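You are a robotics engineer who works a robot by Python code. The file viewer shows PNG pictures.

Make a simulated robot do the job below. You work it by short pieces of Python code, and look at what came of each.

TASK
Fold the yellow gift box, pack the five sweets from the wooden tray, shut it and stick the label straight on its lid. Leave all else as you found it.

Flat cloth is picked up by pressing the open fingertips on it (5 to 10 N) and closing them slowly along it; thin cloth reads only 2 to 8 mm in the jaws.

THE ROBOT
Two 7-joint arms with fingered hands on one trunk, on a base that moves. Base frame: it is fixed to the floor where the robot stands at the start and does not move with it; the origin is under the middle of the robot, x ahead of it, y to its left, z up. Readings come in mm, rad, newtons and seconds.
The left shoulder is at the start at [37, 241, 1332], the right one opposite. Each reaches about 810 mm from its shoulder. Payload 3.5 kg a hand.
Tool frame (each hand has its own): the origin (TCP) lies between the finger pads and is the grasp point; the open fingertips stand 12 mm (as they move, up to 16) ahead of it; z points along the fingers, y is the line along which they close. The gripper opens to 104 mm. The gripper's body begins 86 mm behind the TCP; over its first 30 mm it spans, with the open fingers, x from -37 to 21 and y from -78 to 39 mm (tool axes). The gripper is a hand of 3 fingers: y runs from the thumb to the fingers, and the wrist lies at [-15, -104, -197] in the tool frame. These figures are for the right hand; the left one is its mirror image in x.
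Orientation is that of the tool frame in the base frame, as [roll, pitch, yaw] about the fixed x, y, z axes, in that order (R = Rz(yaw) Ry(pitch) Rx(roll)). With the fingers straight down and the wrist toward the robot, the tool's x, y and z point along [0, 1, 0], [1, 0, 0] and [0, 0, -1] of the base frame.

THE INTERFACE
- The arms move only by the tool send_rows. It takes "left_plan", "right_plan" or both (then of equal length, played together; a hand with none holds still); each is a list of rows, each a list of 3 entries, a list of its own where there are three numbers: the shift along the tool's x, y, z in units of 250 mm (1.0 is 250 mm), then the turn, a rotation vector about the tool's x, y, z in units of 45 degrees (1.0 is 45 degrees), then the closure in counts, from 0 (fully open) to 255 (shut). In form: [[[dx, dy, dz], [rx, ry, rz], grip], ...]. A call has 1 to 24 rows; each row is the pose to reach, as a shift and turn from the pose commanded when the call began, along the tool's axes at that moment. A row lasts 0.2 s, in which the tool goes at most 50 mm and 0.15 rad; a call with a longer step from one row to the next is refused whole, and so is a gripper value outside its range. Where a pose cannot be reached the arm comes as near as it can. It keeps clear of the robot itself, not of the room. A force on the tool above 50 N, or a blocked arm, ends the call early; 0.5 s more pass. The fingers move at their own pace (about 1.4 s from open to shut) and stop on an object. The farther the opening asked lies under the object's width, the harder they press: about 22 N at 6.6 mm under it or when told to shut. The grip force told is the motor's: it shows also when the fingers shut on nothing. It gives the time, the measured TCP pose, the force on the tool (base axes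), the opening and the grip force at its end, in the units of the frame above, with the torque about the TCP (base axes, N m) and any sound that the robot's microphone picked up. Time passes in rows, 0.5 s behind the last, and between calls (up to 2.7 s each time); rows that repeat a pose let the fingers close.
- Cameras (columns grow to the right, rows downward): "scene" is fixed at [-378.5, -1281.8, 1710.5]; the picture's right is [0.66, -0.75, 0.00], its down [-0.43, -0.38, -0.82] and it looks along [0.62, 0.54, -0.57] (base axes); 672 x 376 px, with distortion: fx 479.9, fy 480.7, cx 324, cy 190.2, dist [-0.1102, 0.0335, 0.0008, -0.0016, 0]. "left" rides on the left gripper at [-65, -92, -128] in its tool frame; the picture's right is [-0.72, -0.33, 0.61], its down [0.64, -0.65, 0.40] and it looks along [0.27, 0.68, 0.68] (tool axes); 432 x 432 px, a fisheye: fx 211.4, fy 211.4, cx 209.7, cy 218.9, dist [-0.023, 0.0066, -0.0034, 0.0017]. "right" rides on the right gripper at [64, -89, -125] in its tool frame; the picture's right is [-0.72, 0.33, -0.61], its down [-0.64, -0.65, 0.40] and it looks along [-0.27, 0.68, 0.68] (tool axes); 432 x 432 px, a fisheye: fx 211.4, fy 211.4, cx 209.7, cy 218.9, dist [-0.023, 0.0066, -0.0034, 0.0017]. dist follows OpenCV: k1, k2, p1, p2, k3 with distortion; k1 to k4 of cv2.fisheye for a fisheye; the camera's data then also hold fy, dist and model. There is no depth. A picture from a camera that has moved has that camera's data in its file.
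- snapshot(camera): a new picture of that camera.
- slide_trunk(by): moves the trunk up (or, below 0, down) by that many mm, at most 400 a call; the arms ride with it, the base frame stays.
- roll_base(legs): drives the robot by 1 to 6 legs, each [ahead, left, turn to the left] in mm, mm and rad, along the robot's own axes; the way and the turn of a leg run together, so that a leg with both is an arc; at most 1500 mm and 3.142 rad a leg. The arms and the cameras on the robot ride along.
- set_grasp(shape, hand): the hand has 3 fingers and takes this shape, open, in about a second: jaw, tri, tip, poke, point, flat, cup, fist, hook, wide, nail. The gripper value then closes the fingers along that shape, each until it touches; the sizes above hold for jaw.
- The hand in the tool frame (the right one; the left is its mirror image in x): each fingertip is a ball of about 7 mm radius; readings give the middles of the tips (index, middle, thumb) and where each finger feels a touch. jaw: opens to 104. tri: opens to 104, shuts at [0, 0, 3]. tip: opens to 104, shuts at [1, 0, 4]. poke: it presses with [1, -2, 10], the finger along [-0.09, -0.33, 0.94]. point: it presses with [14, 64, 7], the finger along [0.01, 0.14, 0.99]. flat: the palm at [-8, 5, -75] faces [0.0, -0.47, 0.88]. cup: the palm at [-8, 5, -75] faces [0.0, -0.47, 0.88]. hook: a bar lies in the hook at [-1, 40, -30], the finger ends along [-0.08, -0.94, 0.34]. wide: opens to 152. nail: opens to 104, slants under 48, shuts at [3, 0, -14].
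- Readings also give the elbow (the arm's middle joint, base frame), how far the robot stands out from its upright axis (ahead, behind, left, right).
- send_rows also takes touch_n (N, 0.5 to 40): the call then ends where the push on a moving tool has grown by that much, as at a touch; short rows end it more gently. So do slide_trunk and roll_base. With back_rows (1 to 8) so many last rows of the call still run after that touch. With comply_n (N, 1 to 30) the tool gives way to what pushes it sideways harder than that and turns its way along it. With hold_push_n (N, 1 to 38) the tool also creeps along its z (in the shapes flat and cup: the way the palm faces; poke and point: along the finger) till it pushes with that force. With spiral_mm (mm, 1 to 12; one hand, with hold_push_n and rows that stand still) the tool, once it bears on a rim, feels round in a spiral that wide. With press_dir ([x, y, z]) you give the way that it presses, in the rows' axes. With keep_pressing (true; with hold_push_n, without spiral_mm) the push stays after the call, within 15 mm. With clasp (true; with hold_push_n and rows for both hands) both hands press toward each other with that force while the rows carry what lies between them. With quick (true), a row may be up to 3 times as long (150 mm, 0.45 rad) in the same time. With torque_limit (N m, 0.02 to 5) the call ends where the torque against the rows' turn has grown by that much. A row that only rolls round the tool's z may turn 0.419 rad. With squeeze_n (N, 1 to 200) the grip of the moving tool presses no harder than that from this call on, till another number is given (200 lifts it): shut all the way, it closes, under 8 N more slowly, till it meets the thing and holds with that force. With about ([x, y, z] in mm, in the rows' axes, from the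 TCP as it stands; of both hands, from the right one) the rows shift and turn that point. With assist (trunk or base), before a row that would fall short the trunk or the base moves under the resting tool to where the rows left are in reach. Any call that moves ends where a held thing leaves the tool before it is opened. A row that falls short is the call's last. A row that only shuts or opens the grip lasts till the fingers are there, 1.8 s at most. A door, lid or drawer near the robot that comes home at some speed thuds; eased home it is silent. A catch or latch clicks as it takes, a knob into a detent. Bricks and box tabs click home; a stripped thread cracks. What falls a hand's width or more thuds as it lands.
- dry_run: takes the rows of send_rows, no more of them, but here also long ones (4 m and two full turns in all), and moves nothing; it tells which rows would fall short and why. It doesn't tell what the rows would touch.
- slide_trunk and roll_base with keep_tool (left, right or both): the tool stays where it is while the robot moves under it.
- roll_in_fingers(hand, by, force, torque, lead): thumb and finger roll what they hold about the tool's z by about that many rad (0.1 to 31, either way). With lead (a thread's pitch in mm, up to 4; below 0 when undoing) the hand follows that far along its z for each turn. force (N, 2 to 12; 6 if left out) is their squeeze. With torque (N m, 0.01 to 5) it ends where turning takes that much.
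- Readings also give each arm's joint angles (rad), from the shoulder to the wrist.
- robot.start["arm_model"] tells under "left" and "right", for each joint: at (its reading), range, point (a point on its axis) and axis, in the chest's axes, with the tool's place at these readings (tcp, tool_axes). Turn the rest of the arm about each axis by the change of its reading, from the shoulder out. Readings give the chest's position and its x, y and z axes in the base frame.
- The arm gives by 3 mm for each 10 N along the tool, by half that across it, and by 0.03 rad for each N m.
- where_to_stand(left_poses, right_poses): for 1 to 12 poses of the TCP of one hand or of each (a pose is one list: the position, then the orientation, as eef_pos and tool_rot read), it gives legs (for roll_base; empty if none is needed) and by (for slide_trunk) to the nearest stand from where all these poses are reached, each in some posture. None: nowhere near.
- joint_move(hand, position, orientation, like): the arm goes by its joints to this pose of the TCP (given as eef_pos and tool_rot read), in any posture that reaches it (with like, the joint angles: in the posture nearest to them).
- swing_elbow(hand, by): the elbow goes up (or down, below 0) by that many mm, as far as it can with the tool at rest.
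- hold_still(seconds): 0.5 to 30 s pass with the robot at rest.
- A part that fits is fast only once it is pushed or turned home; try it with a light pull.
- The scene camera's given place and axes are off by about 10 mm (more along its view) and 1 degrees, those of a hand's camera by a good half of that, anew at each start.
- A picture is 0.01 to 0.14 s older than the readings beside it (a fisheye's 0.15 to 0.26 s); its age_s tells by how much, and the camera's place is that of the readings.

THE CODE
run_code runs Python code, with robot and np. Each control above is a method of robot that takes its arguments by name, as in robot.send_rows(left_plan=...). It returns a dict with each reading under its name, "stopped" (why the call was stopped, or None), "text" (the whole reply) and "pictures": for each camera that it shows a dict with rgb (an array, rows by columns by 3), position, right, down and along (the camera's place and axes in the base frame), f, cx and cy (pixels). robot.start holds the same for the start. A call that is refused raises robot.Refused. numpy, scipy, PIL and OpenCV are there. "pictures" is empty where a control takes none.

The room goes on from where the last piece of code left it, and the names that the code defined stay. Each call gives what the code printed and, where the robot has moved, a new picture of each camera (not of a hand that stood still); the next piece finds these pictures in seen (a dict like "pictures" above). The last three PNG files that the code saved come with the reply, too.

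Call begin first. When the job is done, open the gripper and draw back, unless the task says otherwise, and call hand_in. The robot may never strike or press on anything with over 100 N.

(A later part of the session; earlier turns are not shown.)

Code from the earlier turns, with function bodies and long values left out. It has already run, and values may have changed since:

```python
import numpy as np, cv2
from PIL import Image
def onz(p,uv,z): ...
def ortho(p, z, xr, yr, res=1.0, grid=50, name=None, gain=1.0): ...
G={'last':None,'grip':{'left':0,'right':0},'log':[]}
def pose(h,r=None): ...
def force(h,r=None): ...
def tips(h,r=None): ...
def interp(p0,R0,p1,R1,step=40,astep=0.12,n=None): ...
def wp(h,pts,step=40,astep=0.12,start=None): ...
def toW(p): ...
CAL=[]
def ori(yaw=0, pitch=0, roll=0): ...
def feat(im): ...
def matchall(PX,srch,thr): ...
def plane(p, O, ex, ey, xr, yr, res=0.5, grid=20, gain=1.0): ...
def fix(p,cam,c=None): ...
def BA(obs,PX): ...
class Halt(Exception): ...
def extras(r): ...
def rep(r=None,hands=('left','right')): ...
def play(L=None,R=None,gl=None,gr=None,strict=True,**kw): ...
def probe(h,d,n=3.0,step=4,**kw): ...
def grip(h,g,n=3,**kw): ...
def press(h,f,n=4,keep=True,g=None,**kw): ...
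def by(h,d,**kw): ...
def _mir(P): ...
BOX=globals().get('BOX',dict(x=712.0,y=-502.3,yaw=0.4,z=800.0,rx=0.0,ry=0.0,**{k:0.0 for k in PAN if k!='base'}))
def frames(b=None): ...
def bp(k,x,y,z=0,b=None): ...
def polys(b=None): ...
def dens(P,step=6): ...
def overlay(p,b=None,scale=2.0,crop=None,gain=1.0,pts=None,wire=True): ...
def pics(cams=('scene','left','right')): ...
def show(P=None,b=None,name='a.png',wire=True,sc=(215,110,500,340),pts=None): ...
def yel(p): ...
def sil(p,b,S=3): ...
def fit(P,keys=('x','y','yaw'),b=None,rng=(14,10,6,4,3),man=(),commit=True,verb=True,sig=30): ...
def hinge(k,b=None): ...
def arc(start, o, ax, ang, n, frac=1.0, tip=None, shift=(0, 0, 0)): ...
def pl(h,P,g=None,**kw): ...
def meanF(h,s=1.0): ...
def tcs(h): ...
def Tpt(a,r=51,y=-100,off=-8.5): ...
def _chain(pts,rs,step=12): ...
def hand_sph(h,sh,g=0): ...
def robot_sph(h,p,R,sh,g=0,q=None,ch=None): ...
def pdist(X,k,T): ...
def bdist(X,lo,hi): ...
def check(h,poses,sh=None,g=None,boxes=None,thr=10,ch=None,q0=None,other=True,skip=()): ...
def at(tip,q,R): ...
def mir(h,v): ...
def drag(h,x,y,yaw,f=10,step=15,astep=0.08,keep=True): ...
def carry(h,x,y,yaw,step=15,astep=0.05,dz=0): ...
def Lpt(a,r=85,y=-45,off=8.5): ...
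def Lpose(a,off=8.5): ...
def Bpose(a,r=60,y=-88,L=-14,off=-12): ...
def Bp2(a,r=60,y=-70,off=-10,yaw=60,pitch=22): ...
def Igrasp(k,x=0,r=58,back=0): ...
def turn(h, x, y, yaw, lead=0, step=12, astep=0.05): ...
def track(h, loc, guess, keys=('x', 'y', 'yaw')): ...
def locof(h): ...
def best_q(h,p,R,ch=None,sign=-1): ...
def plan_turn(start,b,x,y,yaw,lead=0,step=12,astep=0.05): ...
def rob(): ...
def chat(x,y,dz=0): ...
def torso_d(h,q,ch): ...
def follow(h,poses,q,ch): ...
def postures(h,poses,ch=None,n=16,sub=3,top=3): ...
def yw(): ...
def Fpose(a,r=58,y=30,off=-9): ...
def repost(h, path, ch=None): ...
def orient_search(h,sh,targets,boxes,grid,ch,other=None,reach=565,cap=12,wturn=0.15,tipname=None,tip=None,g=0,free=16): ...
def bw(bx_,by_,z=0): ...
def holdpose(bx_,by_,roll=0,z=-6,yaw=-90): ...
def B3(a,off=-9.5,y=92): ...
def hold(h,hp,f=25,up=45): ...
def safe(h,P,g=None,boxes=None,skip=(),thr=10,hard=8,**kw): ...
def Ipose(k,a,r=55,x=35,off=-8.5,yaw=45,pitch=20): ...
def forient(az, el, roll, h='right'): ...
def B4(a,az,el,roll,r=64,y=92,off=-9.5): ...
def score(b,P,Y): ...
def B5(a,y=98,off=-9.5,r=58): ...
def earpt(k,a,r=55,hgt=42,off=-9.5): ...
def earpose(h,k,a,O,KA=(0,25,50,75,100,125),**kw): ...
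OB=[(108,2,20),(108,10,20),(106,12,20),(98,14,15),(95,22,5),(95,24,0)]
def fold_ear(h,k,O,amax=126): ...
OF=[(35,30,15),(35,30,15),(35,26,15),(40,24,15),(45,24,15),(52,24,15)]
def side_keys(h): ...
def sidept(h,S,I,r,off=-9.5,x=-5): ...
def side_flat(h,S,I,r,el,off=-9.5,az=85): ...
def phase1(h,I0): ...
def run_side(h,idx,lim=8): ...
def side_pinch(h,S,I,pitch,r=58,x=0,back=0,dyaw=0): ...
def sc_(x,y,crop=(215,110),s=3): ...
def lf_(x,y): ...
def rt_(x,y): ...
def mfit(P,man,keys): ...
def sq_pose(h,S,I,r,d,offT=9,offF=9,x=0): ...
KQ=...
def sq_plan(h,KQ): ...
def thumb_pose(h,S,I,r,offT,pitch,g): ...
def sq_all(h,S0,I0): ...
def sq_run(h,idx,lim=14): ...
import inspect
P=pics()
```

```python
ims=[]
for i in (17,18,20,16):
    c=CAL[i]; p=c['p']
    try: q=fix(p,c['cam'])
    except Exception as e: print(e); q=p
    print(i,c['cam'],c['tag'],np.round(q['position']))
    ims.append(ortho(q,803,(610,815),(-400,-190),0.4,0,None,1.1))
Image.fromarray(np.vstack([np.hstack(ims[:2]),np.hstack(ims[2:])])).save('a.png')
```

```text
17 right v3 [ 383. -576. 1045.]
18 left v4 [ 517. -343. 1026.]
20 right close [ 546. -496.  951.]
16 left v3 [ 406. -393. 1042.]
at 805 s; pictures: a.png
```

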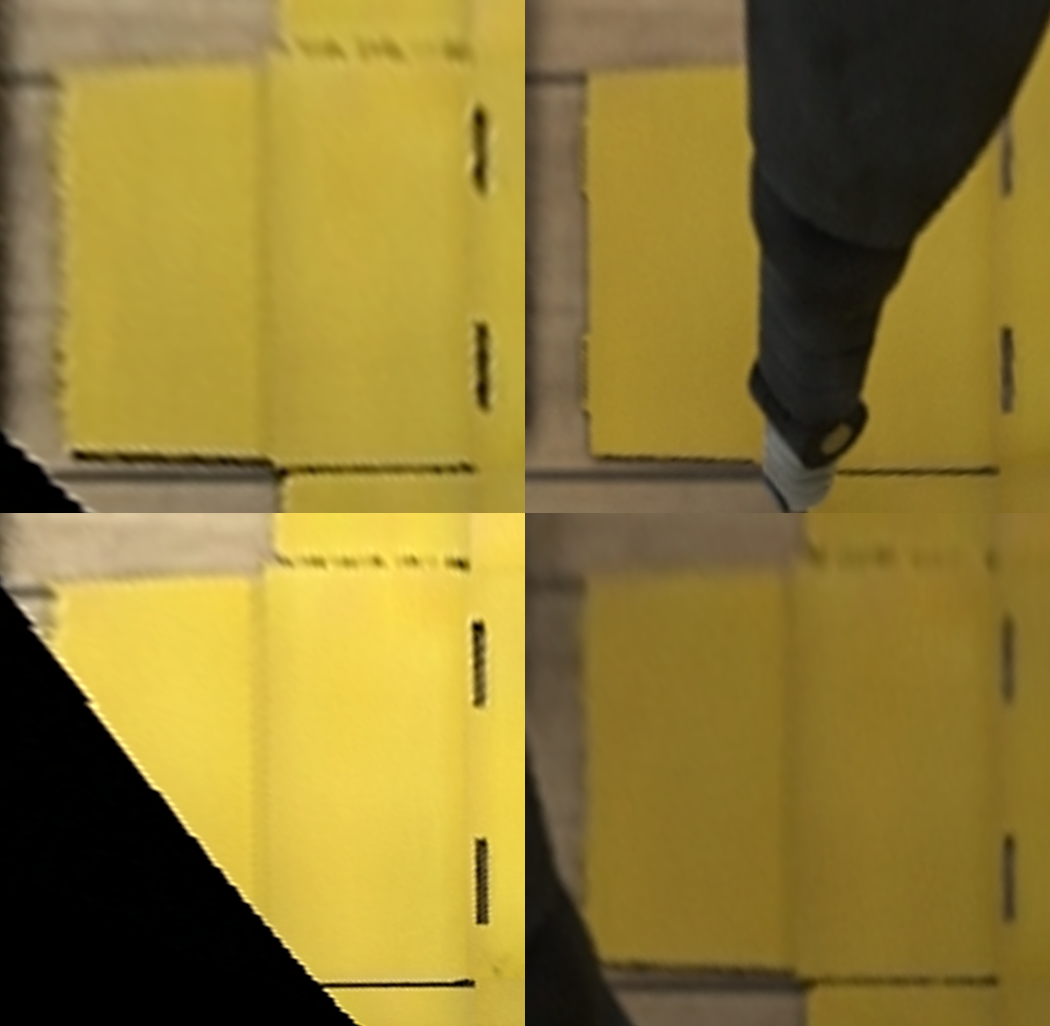

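```python
h='right'
def inbox(X): 
    R,t=frames()['base']; return np.round((np.array(X)-t)@R,1)
print(inbox(tips(h)), inbox(pose(h)[0]))
r=grip(h,175,3); rep(hands=[h]); print(inbox(tips(h)))
P=pics(); Image.fromarray(overlay(P['right'],None,4,(90,130,330,330),1.2,None,False)).save('b.png')
Image.fromarray(overlay(P['left'],None,5,(60,70,240,250),1.4,None,False)).save('a.png')
```

```text
[[ 4.900e+00  9.950e+01  3.860e+01]
 [-1.220e+01  9.790e+01  3.750e+01]
 [-1.000e-01  1.312e+02  4.380e+01]] [ -1.  114.8  43.6]
t=807.1 stop= {'left_mean force': [0.98, 0.24, 25.04], 'left_still pressing with': 25, 'left_touch': [[-9.3, 85.9, -10.0], [6.8, 86.8, -5.8], [-1.4, -85.2, -11.9]], 'right_mean force': [-0.11, 0.68, 1.46], 'right_touch': [[6.8, 16.7, 7.0], [-11.4, 16.7, 6.2], None], 'stops so far': '2, the hardest at 64 N'}
  R [ 598.6 -615.1  845.8] z [ 0.01 -0.14 -0.99] y [-0.04  0.99 -0.14] F [-0.4  0.5  0.7] gap 31.9 gf 0.0
[[  4.9  92.6  37.6]
 [-11.1  92.7  38. ]
 [ -1.4 135.5  44.5]]
at 807 s; pictures: scene, right, b.png, a.png
```

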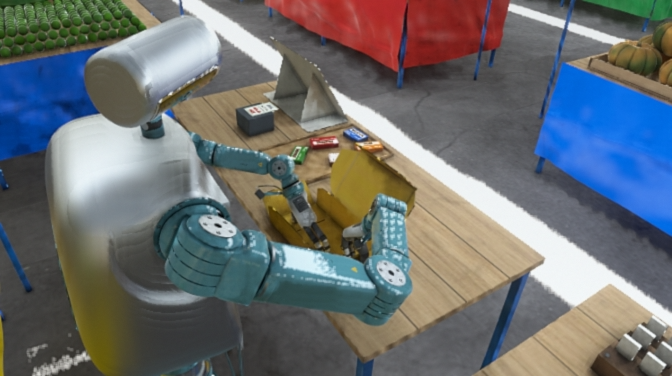

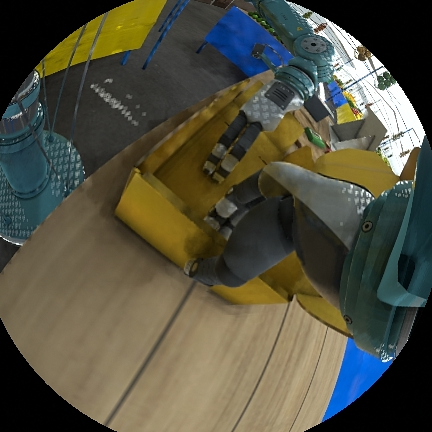

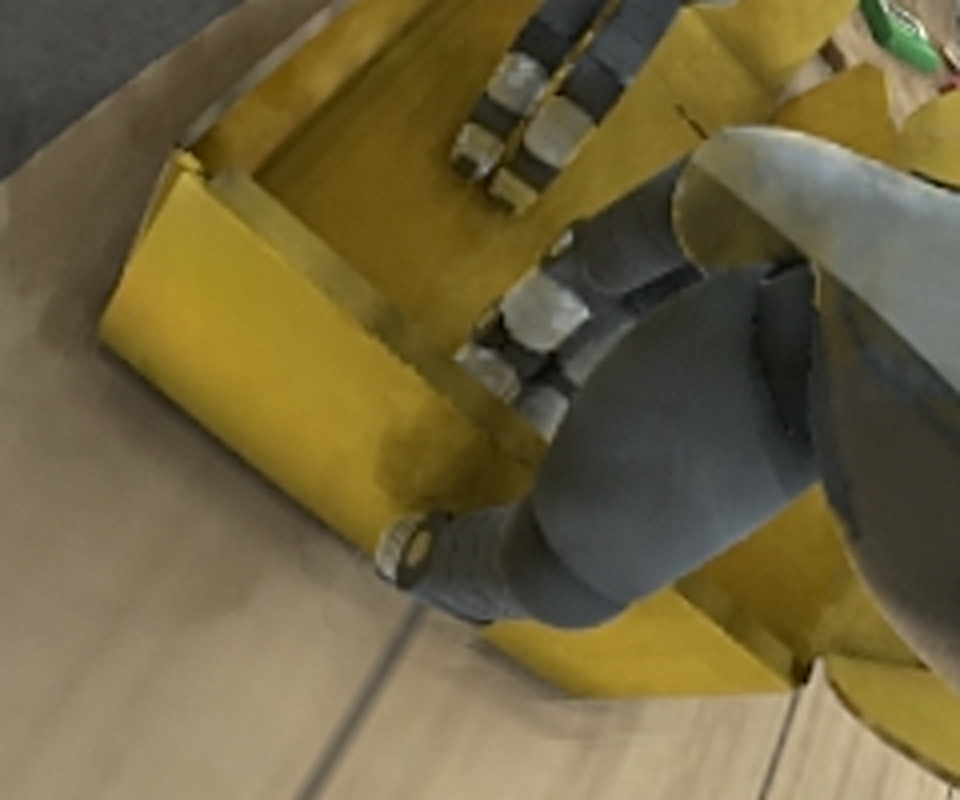

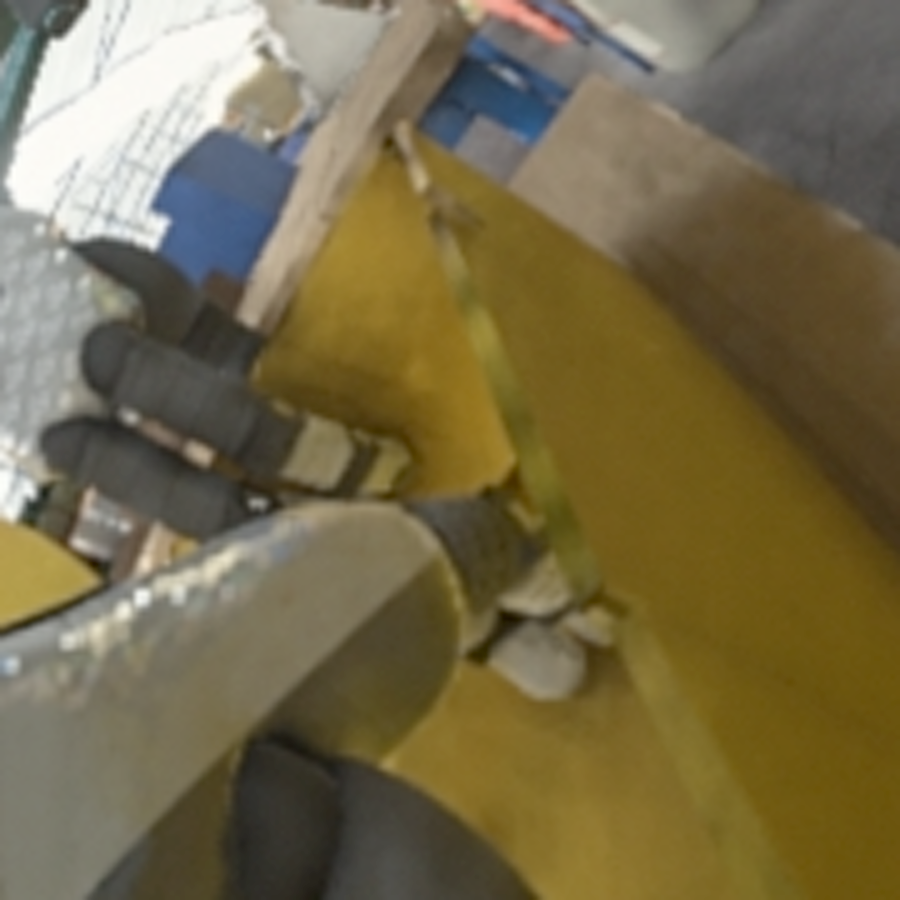

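```python
print('cam',inbox(P['left']['position']),inbox(P['right']['position']))
for z in (803,806,810,815):
    print(z,inbox(onz(P['left'],[(60+513/5,70+468/5)],z)))
print('top',inbox(onz(P['left'],[(60+390/5,70+142/5),(60+262/5,70+335/5)],883)))
print('strip',inbox(onz(P['right'],[(90+213/4,130+182/4),(90+232/4,130+168/4),(90+178/4,130+165/4),(90+790/4,130+680/4),(90+800/4,130+657/4)],883)))
r=grip(h,130,3); rep(hands=[h]); print(inbox(tips(h)))
P=pics(); Image.fromarray(overlay(P['right'],None,4,(90,130,330,330),1.2,None,False)).save('b.png')
Image.fromarray(overlay(P['left'],None,5,(60,70,240,250),1.4,None,False)).save('a.png')
```

```text
cam [ 106.7 -169.7  101.7] [ 62.8 197.9 191.2]
803 [[19.5 97.4  1. ]]
806 [[22.1 89.4  4. ]]
810 [[25.5 78.8  8. ]]
815 [[29.8 65.5 13. ]]
top [[ 86.6  53.3  81. ]
 [ 23.8 100.2  81. ]]
strip [[ 75.3 124.6  81. ]
 [ 74.8 120.2  81. ]
 [ 81.2 126.6  81. ]
 [-77.3 124.6  81. ]
 [-78.6 118.1  81. ]]
t=808.3 stop= {'left_mean force': [1.02, 0.88, 25.52], 'left_still pressing with': 25, 'left_touch': [[-8.5, 84.6, -10.1], [7.6, 86.8, -5.7], [-0.3, -85.4, -12.0]], 'right_mean force': [0.28, 0.54, 0.87], 'right_touch': [[6.2, 28.4, 7.7], None, None], 'stops so far': '2, the hardest at 64 N'}
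  R [ 598.6 -615.4  845.7] z [ 0.01 -0.14 -0.99] y [-0.04  0.99 -0.14] F [1.  0.7 0.9] gap 51.3 gf 0.1
[[  5.5  82.6  35.4]
 [-12.1  82.4  34.7]
 [ -1.4 147.4  45.6]]
at 808 s; pictures: scene, right, b.png, a.png
```

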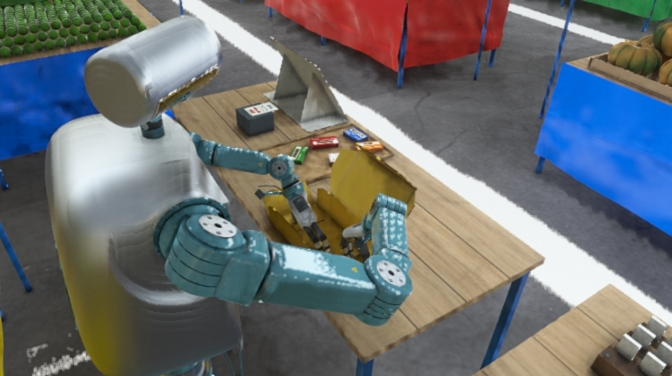

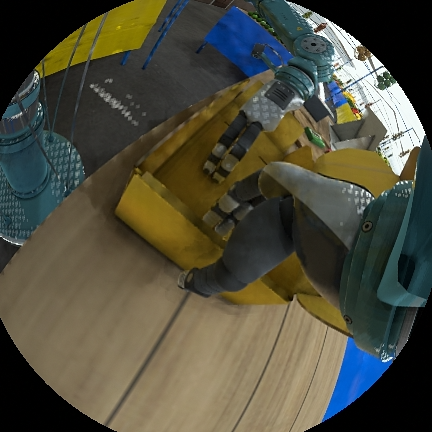

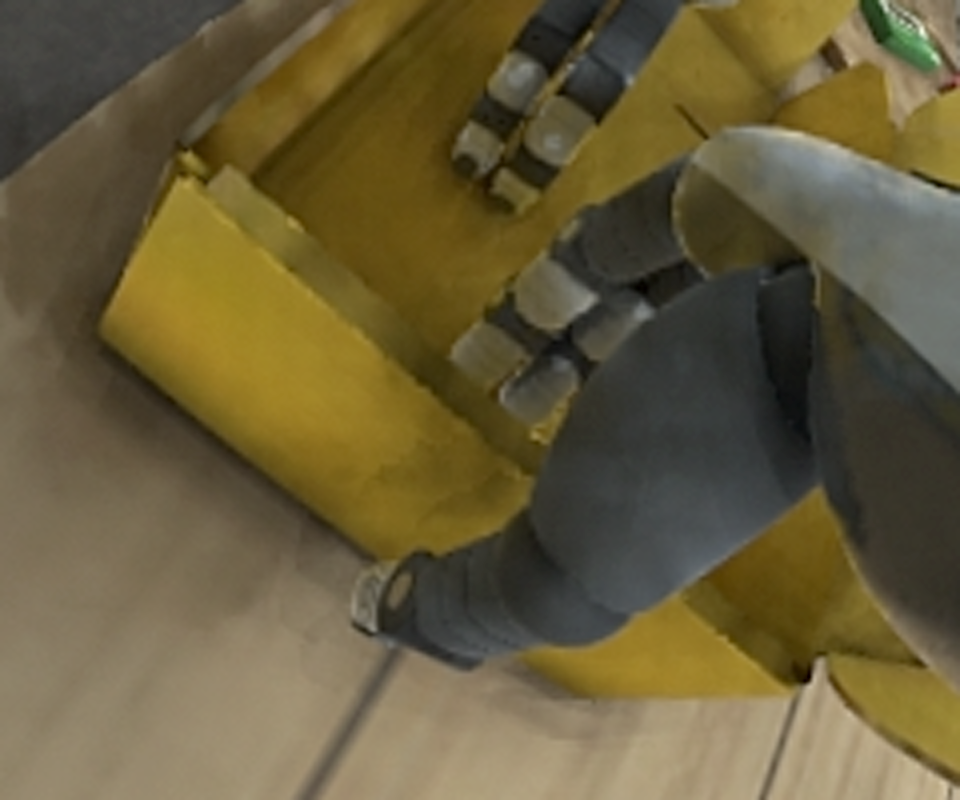

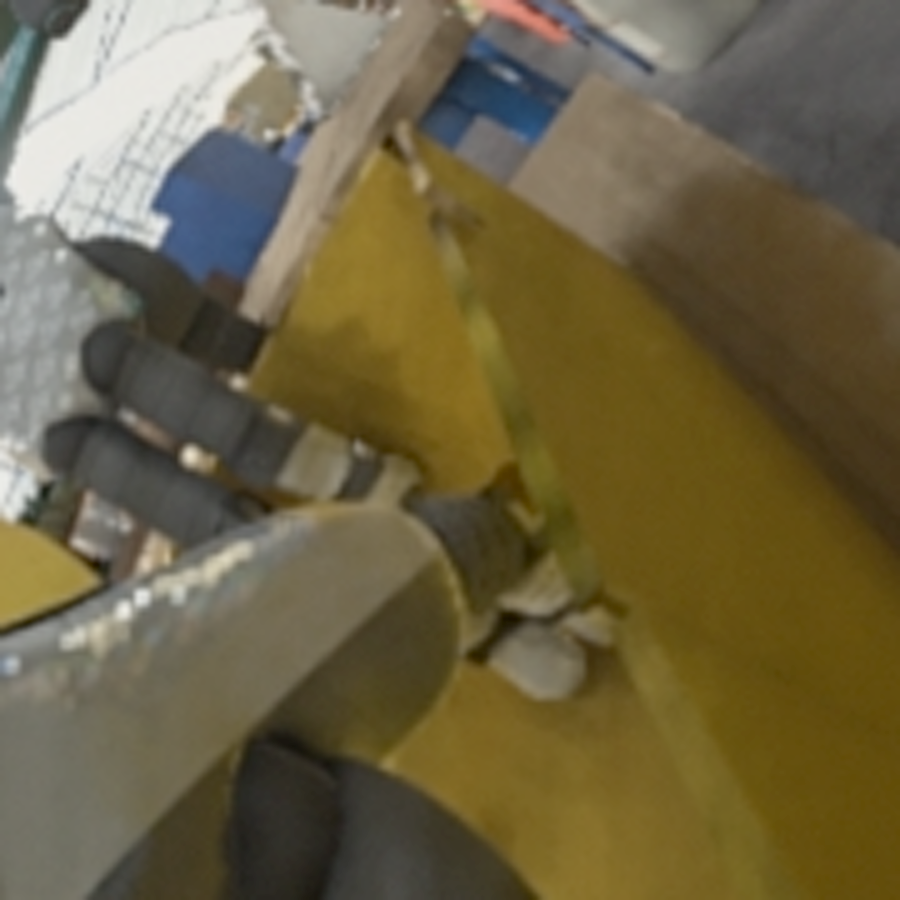

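```python
R0=ori(90+yw(),0)
print(np.round(pose(h)[1],2)); print(np.round(R0,2))
for z in (30,24,20,16):
    for pit in (-8,0,6):
        R1=ori(90+yw(),pit)
        print(z,pit,end=' '); check(h,[at((0,0,4),bw(0,120,z-4),R1)],g=225,boxes=dict(BOX,Ip=172),thr=9)
```

```text
[[-1.   -0.04  0.01]
 [-0.04  0.99 -0.14]
 [-0.   -0.14 -0.99]]
[[-1.   -0.04  0.  ]
 [-0.04  1.    0.  ]
 [ 0.    0.   -1.  ]]
30 -8 right n 1 ik worst 0.0mm 0.000 @0 q [ 1.15  0.37 -1.38  1.31  1.46 -1.07 -0.8 ] | thumb-Sp -1@0, thumb-Ip -1@0, middle-Ip 2@0, index-Ip 2@0, thumb-Bp 2@0, thumb-Fp 5@0, index-Fp 6@0
30 0 right n 1 ik worst 0.1mm 0.000 @0 q [ 1.09  0.42 -1.3   1.32  1.56 -1.01 -0.94] | thumb-Sp -1@0, thumb-Bp 2@0, middle-Ip 2@0, index-Ip 2@0, thumb-Fp 5@0, index-Fp 6@0, thumb-Ip 6@0
30 6 right n 1 ik worst 0.0mm 0.000 @0 q [ 1.03  0.45 -1.24  1.3   1.66 -0.98 -1.06] | thumb-Sp -1@0, thumb-Bp 2@0, middle-Ip 2@0, index-Ip 2@0, thumb-Fp 5@0, index-Fp 6@0, thumb-Ip 7@0
24 -8 right n 1 ik worst 0.0mm 0.000 @0 q [ 1.14  0.36 -1.38  1.3   1.46 -1.06 -0.81] | thumb-Sp -1@0, thumb-Ip -1@0, middle-Ip 1@0, index-Ip 1@0, thumb-Bp 2@0, thumb-Fp 5@0, index-Fp 6@0
24 0 right n 1 ik worst 0.1mm 0.000 @0 q [ 1.08  0.41 -1.31  1.3   1.56 -1.   -0.95] | thumb-Sp -1@0, middle-Ip 1@0, index-Ip 1@0, thumb-Bp 2@0, thumb-Fp 5@0, index-Fp 6@0, thumb-Ip 7@0
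24 6 right n 1 ik worst 0.0mm 0.000 @0 q [ 1.03  0.44 -1.25  1.28  1.66 -0.97 -1.08] | thumb-Sp -1@0, middle-Ip 2@0, index-Ip 2@0, thumb-Bp 2@0, thumb-Fp 5@0, index-Fp 6@0, thumb-Ip 8@0
20 -8 right n 1 ik worst 0.0mm 0.000 @0 q [ 1.14  0.36 -1.38  1.29  1.46 -1.05 -0.82] | thumb-Sp -2@0, thumb-Ip -2@0, middle-Ip 0@0, index-Ip 0@0, thumb-Bp 2@0, thumb-Fp 5@0, index-Fp 6@0, index-base 6@0, middle-base 6@0
20 0 right n 1 ik worst 0.1mm 0.001 @0 q [ 1.07  0.41 -1.31  1.29  1.57 -0.99 -0.96] | thumb-Sp -1@0, middle-Ip 1@0, index-Ip 1@0, thumb-Bp 2@0, thumb-Fp 5@0, index-Fp 6@0, thumb-Ip 6@0, index-base 7@0, middle-base 7@0
20 6 right n 1 ik worst 0.0mm 0.000 @0 q [ 1.02  0.43 -1.25  1.27  1.66 -0.97 -1.09] | thumb-Sp -1@0, middle-Ip 1@0, index-Ip 1@0, thumb-Bp 2@0, thumb-Fp 5@0, index-Fp 6@0, thumb-Ip 8@0, index-base 9@0, middle-base 9@0
16 -8 right n 1 ik worst 0.0mm 0.000 @0 q [ 1.13  0.35 -1.38  1.28  1.45 -1.05 -0.83] | thumb-Sp -3@0, thumb-Ip -3@0, middle-Ip -0@0, index-Ip -0@0, thumb-Bp 1@0, index-base 2@0, middle-base 2@0, thumb-Fp 5@0, index-table 5@0, middle-table 5@0, index-Fp 6@0, thumb-base 8@0
16 0 right n 1 ik worst 0.0mm 0.000 @0 q [ 1.07  0.4  -1.3   1.28  1.56 -0.99 -0.97] | thumb-Sp -1@0, middle-Ip 0@0, index-Ip 0@0, thumb-Bp 2@0, index-base 3@0, middle-base 3@0, thumb-Fp 5@0, thumb-Ip 6@0, index-Fp 6@0, thumb-base 7@0, index-table 7@0, middle-table 7@0, thumb-table 8@0
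16 6 right n 1 ik worst 0.0mm 0.000 @0 q [ 1.02  0.43 -1.25  1.26  1.66 -0.97 -1.1 ] | thumb-Sp -1@0, middle-Ip 0@0, index-Ip 0@0, thumb-Bp 2@0, index-base 5@0, middle-base 5@0, thumb-Fp 5@0, index-Fp 6@0, thumb-base 6@0, thumb-table 7@0, body-Sp 8@0, body-Ip 8@0, index-table 8@0, middle-table 8@0, thumb-Ip 9@0
at 808 s; pictures: none, as the robot has not moved
```

```python
def pq(yT,yF,z,pit=0,x=0,h='right'):
    s=1 if h=='right' else -1
    R1=ori(s*90+yw(),pit); gap=(yT-yF)-15
    return at((0,0,4),bw(x,s*(yT+yF)/2,z),R1),float(np.clip(255*(1-gap/104),0,255))
def pstep(h,*a,n=None,**kw):
    q,g=pq(*a,h=h); Pq=wp(h,[q],step=4,astep=0.05); g0=G['grip'][h]
    if n and len(Pq)<n: Pq=interp(*pose(h),*q,n=n)
    r=pl(h,Pq,list(np.linspace(g0,g,len(Pq)+1)[1:]),squeeze_n=200,**kw)
    print(a,round(g),np.round(force(h),1),r[h+'_finger_gap'],r[h+'_grasp_force'],inbox(tips(h)).tolist(),tcs(h),{k:v for k,v in extras(r).items() if 'touch' not in k and 'press' not in k and 'stops' not in k and 'mean' not in k}); return r
pstep(h,137,92,36,0,n=4)
pstep(h,137,88,26,0)
pstep(h,136,85,17,0)
```

```text
(137, 92, 36, 0) 181 [ 1.   2.5 -0.4] 35.4 4.7 [[7.8, 94.2, 30.2], [-7.7, 92.8, 30.6], [2.4, 140.6, 33.2]] [array([-0.7, -4.4, -1.4]), array([ 1.5, -5.6, -1.9]), None] {}
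(137, 88, 26, 0) 172 [ 0.3  1.2 -0.4] 34.2 0.0 [[5.6, 89.0, 28.6], [-11.1, 88.8, 28.5], [0.2, 138.2, 28.6]] [array([-0.2, -4.3, -3.7]), array([ 0.3, -5.5, -3.5]), None] {}
(136, 85, 17, 0) 167 [-0.1  0.1  0.7] 35.3 0.0 [[5.5, 83.2, 13.6], [-11.8, 84.3, 14.5], [-0.6, 133.8, 15.0]] [None, array([ 0.6, -5.5, -1.7]), None] {}
at 812 s; pictures: scene, right
```

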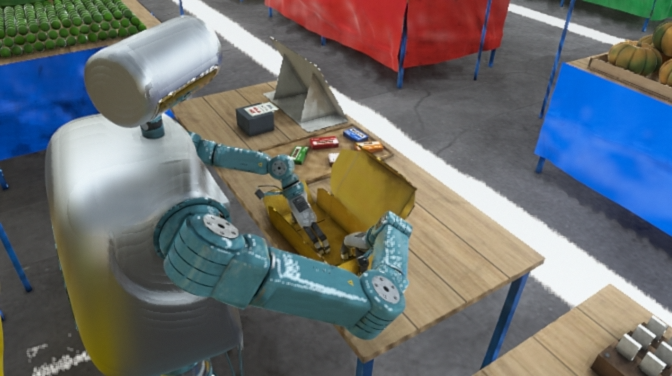

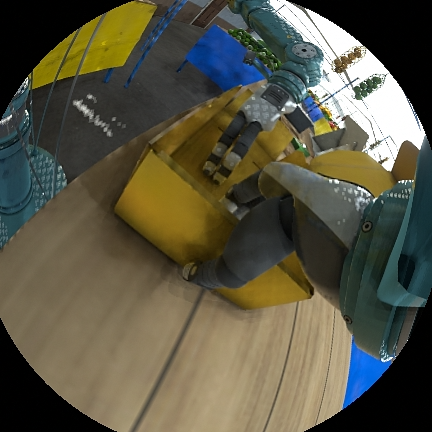

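```python
for yF in (92,99,106,112):
    r=pstep(h,133,yF,18,0,n=3)
    if np.linalg.norm(force(h))>14: break
```

```text
(133, 92, 18, 0) 191 [-0.  -0.2 -6.3] 26.2 11.1 [[4.5, 94.1, 16.3], [-12.4, 92.8, 17.1], [-1.1, 130.6, 18.0]] [array([-0.6, -4.2,  0.3]), array([-0.1, -5.3, -1. ]), array([-0.8,  4.5,  0.1])] {}
(133, 99, 18, 0) 208 [ 0.   0.3 -7.8] 22.1 15.9 [[5.8, 99.5, 17.9], [-10.9, 98.9, 18.2], [0.8, 130.6, 19.5]] [array([ 0.6, -4.1, -1.1]), array([ 0.2, -4.6, -0.5]), array([ 0.7,  5.1, -0.2])] {}
(133, 106, 18, 0) 226 [ 0.7  0.1 -9. ] 17.1 20.1 [[6.2, 104.0, 19.4], [-10.1, 102.6, 19.4], [0.1, 130.3, 21.4]] [array([-0.6, -4.2, -1. ]), array([ 0.1, -5.2, -0.5]), array([-1.7,  5.6, -0.8])] {}
(133, 112, 18, 0) 240 [ 1.2 -0.5 -8.5] 11.9 21.7 [[6.1, 112.4, 18.9], [-9.9, 112.0, 19.3], [0.4, 130.2, 20.9]] [array([ 0.1, -3.7, -0.6]), array([ 0.4, -4.6,  0.5]), array([-0.2,  4.6,  0. ])] {}
at 816 s; pictures: scene, right
```

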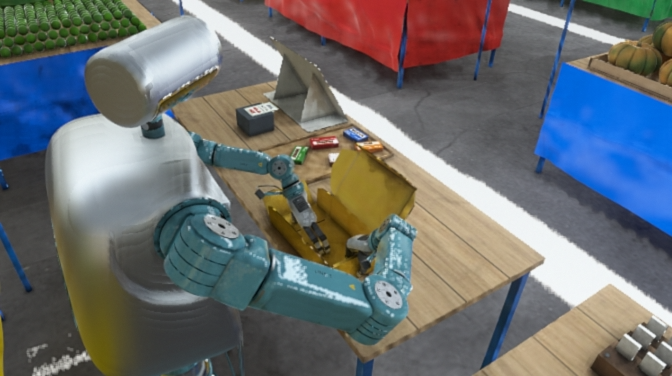

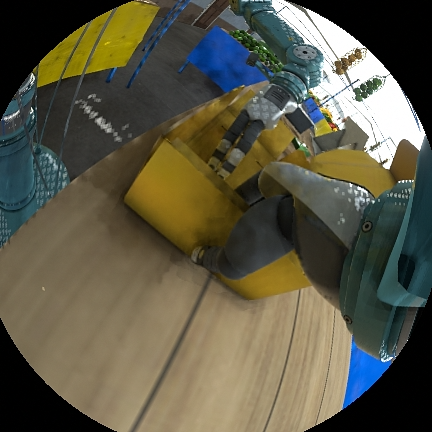

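```python
print(G['last']['text'])
q,g=pq(131,113,15.5)
r=pl(h,interp(*pose(h),*q,n=4),255); print(r['text']); print(inbox(tips(h)))
```

```text
time: 816.3
left_eef_pos: [405.0, -579.6, 793.3]
left_tool_rot: [3.119, -0.205, -0.298]
left_contact_force: [-0.8, 1.6, 25.7]
left_still pressing with: 25
left_ft_torque: [-0.26, 0.14, 0.03]
left_finger_gap: 151.7
left_grasp_force: 0.0
left_shape: wide
left_fingertips: [[-6.2, 82.9, -14.1], [11.3, 83.6, -13.0], [-0.1, -84.5, -18.0]]
left_touch: [[-9.0, 86.2, -10.0], [7.8, 86.7, -5.5], [-1.1, -84.9, -11.4]]
left_joint angles: [0.634, 0.724, -0.911, 1.642, -1.82, 0.927, 2.044]
left_elbow: [251.2, -244.0, 1031.0]
right_eef_pos: [369.4, -780.0, 823.3]
right_tool_rot: [3.139, 0.001, 2.869]
right_contact_force: [1.0, -0.9, -8.5]
right_ft_torque: [0.04, 0.01, -0.02]
right_finger_gap: 11.9
right_grasp_force: 21.7
right_shape: jaw
right_fingertips: [[5.2, 10.2, 2.4], [-10.8, 10.5, 2.0], [-0.4, -7.6, 0.4]]
right_touch: [[5.3, 6.5, 3.0], [-11.0, 5.9, 1.5], [-0.4, -3.0, 0.4]]
right_joint angles: [1.066, 0.417, -1.293, 1.299, 1.562, -1.004, -0.972]
right_elbow: [105.8, -995.8, 1073.2]
right joints allow a turn about the tool's z of: [2.793, -1.047]
trunk travel left (down, up): [-328.0, 426.0]
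robot x, y, heading: [-69.0, -583.0, -0.325]
stands out: [550.0, 240.0, 501.0, 412.0]
chest position: [-33.0, -595.5, 1234.4]
chest axes: [[0.9422, -0.3183, -0.1051], [0.3201, 0.9474, 0.0005], [0.0994, -0.0341, 0.9945]]
stops so far: 2, the hardest at 64 N
time: 817.6
left_eef_pos: [404.9, -579.8, 793.2]
left_tool_rot: [3.12, -0.206, -0.297]
left_contact_force: [0.9, 0.9, 25.5]
left_still pressing with: 25
left_ft_torque: [-0.22, 0.13, 0.07]
left_finger_gap: 151.7
left_grasp_force: 0.1
left_shape: wide
left_fingertips: [[-6.3, 82.7, -15.2], [11.3, 83.6, -13.0], [-0.1, -84.5, -18.0]]
left_touch: [[-8.6, 85.3, -9.7], [7.2, 86.9, -6.2], [-1.1, -85.7, -11.7]]
left_joint angles: [0.635, 0.724, -0.911, 1.641, -1.824, 0.927, 2.046]
left_elbow: [251.6, -244.5, 1033.9]
right_eef_pos: [369.9, -779.5, 823.3]
right_tool_rot: [-3.141, -0.001, 2.854]
right_contact_force: [-4.1, -1.0, -3.3]
right_ft_torque: [0.03, 0.01, 0.05]
right_finger_gap: 8.9
right_grasp_force: 21.7
right_shape: jaw
right_fingertips: [[5.2, 10.2, 2.4], [-11.6, 10.2, 3.2], [-0.5, -8.8, 1.3]]
right_touch: [[3.6, 5.0, 3.5], [-11.1, 6.0, 2.0], [-0.2, -4.1, 1.6]]
right_joint angles: [1.068, 0.414, -1.295, 1.295, 1.555, -1.002, -0.955]
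right_elbow: [105.8, -995.8, 1073.2]
right joints allow a turn about the tool's z of: [2.793, -0.873]
trunk travel left (down, up): [-328.0, 426.0]
robot x, y, heading: [-69.1, -583.0, -0.325]
stands out: [550.0, 240.0, 500.0, 411.0]
chest position: [-33.6, -595.5, 1234.5]
chest axes: [[0.9422, -0.3183, -0.1046], [0.3202, 0.9474, 0.0006], [0.0989, -0.0341, 0.9945]]
stops so far: 2, the hardest at 64 N
[[  5.6 111.7  18.9]
 [-11.2 111.8  18.1]
 [  0.  130.8  20. ]]
at 818 s; pictures: scene
```

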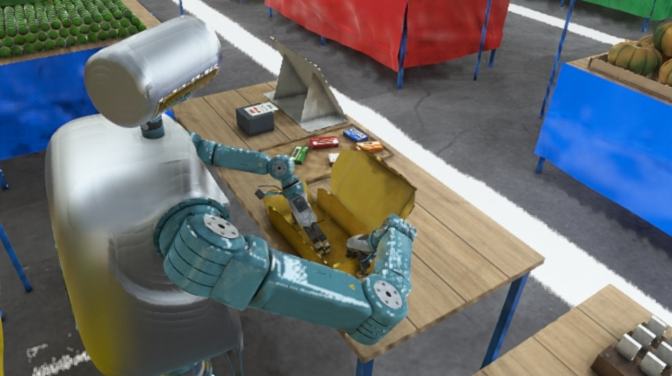

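```python
r=grip(h,215,3); print(r['text'][-400:]); rep(hands=[h]); print(inbox(tips(h)))
r=grip(h,170,3); rep(hands=[h]); print(inbox(tips(h)))
P=pics(); Image.fromarray(overlay(P['right'],None,4,(90,110,330,330),1.2,None,False)).save('b.png')
Image.fromarray(overlay(P['left'],None,5,(60,70,240,250),1.4,None,False)).save('a.png')
```

```text
SOUND click, click, click, click
right joints allow a turn about the tool's z of: [2.793, -0.873]
trunk travel left (down, up): [-328.0, 426.0]
robot x, y, heading: [-69.0, -583.0, -0.325]
stands out: [550.0, 240.0, 501.0, 410.0]
chest position: [-33.4, -595.2, 1234.4]
chest axes: [[0.9422, -0.3183, -0.1046], [0.3201, 0.9474, 0.0003], [0.099, -0.0338, 0.9945]]
heard: click, click, click, click
stops so far: 2, the hardest at 64 N
t=819.5 stop= {'left_mean force': [0.2, 0.82, 25.65], 'left_still pressing with': 25, 'left_touch': [[-8.5, 85.0, -9.9], [6.8, 86.9, -6.0], [-1.2, -85.5, -12.4]], 'right_mean force': [-1.32, -0.17, -0.33], 'right_touch': [[4.1, 5.3, 3.1], None, None], 'heard': 'click, click, click, click', 'stops so far': '2, the hardest at 64 N'}
  R [ 596.9 -622.6  822.2] z [ 0. -0. -1.] y [-0.03  1.   -0.  ] F [ 0.4  1.  -0.5] gap 14.0 gf 0.0
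[[  5.3 109.7  17.6]
 [-10.4 108.4  17.4]
 [  0.3 134.1  18. ]]
t=820.8 stop= {'left_mean force': [0.44, 0.43, 25.65], 'left_still pressing with': 25, 'left_touch': [[-9.2, 86.3, -9.9], [6.5, 87.5, -6.8], [-1.0, -85.6, -12.7]], 'right_mean force': [-0.08, 0.23, 0.42], 'stops so far': '2, the hardest at 64 N'}
  R [ 596.8 -623.   821.9] z [-0. -0. -1.] y [-0.03  1.   -0.  ] F [-0.4 -0.4  0.9] gap 32.9 gf 0.1
[[  6.8  97.1  15.5]
 [-11.5  98.4  16. ]
 [  0.9 146.8  17.3]]
at 821 s; pictures: scene, right, b.png, a.png
```

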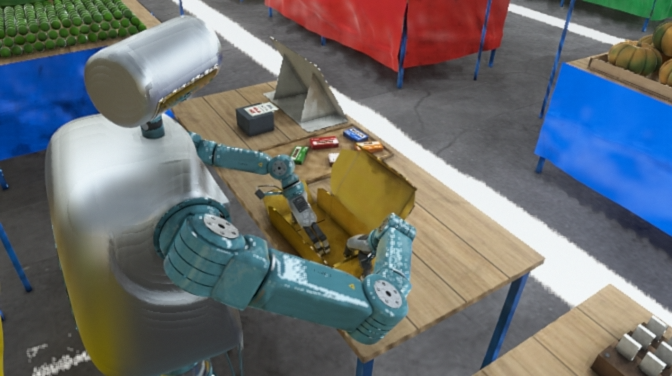

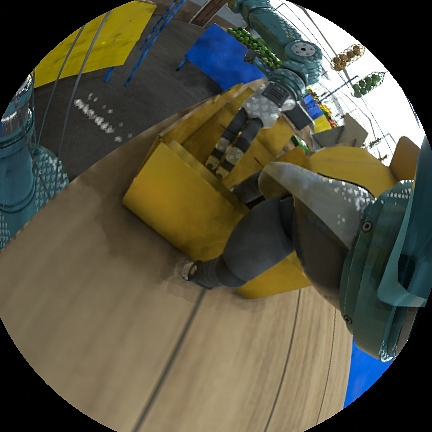

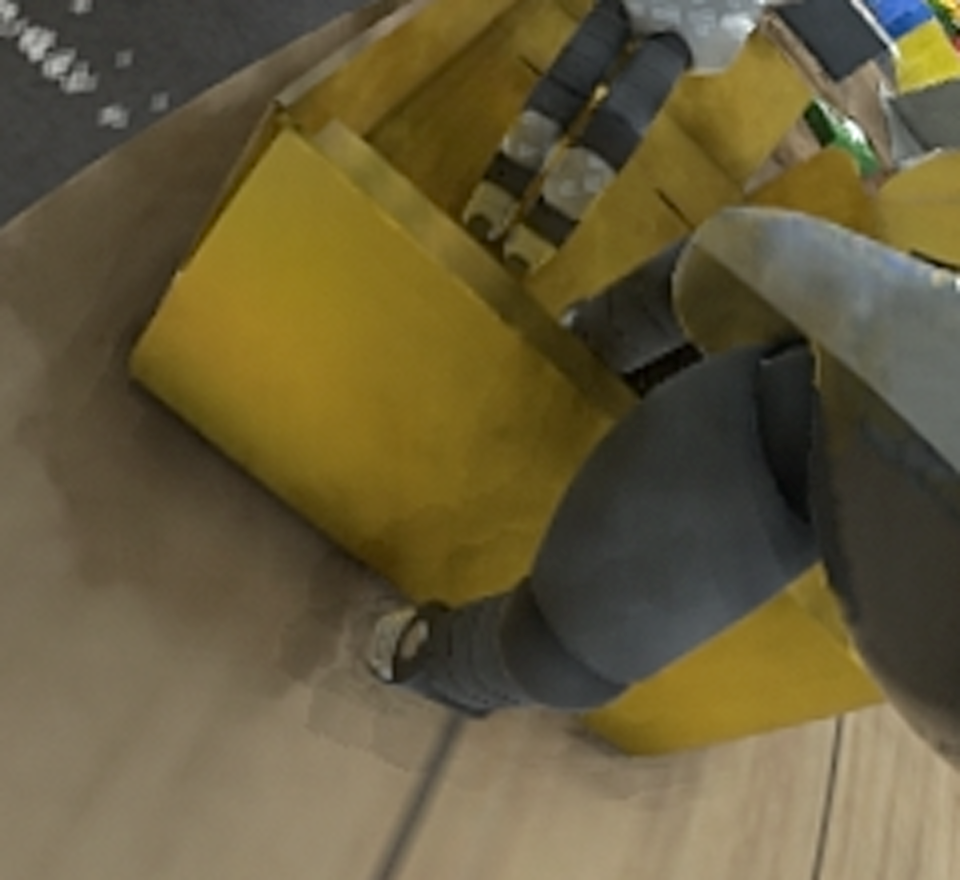

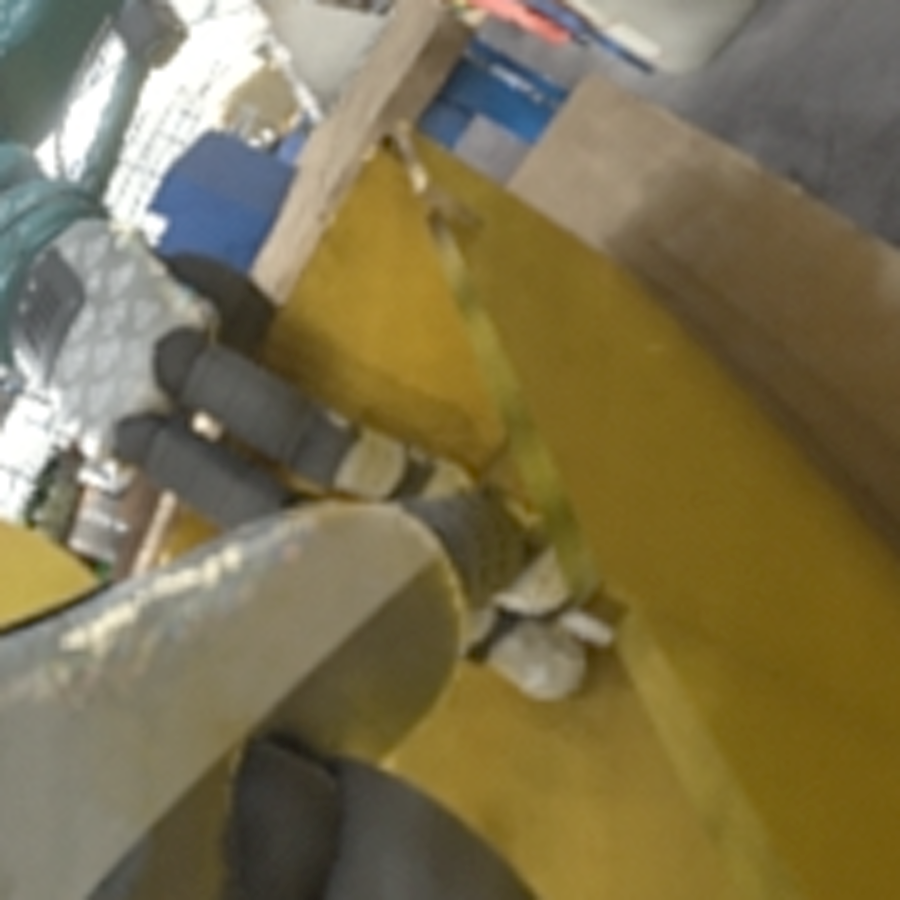

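```python
BOX.update(Sp=90,Ip=180,F=89,B=89)
p,R=pose('right'); safe('right',wp('right',[p+[0,0,130]],step=20),skip=('base','table'))
p,R=pose('left'); safe('left',wp('left',[p+[0,0,20],p+[0,-10,150]],step=20),skip=('base','table'))
rep(); P=pics(); fit(P,('x','y','yaw','L','Im','Sm','Fm','Bm','Dm')); show(P)
```

```text
right n 7 ik worst 0.0mm 0.000 @1 q [ 1.24  0.49 -1.21  1.54  1.59 -1.19 -0.71] | 
left n 8 ik worst 0.0mm 0.000 @0 q [ 0.86  0.82 -0.85  1.94 -1.75  1.17  2.37] | 
t=824.7 stop= {'stops so far': '2, the hardest at 64 N'}
  L [ 565.2 -432.7  930.5] z [ 0.19  0.   -0.98] y [ 0.02 -1.    0.  ] F [-0.3 -0.1 -0.1] gap 151.8 gf 0.2
  R [ 598.2 -622.8  954.1] z [-0. -0. -1.] y [-0.03  1.   -0.  ] F [ 0.2 -0.6 -0.1] gap 32.9 gf 0.1
fit {'x': 590.7, 'y': -502.4, 'yaw': -176.9, 'L': -31.9, 'Im': 59.0, 'Sm': -2.6, 'Fm': 1.1, 'Bm': -4.9, 'Dm': -11.8} n 862 med 0.62
at 825 s; pictures: scene, right, left, a.png, as.png
```

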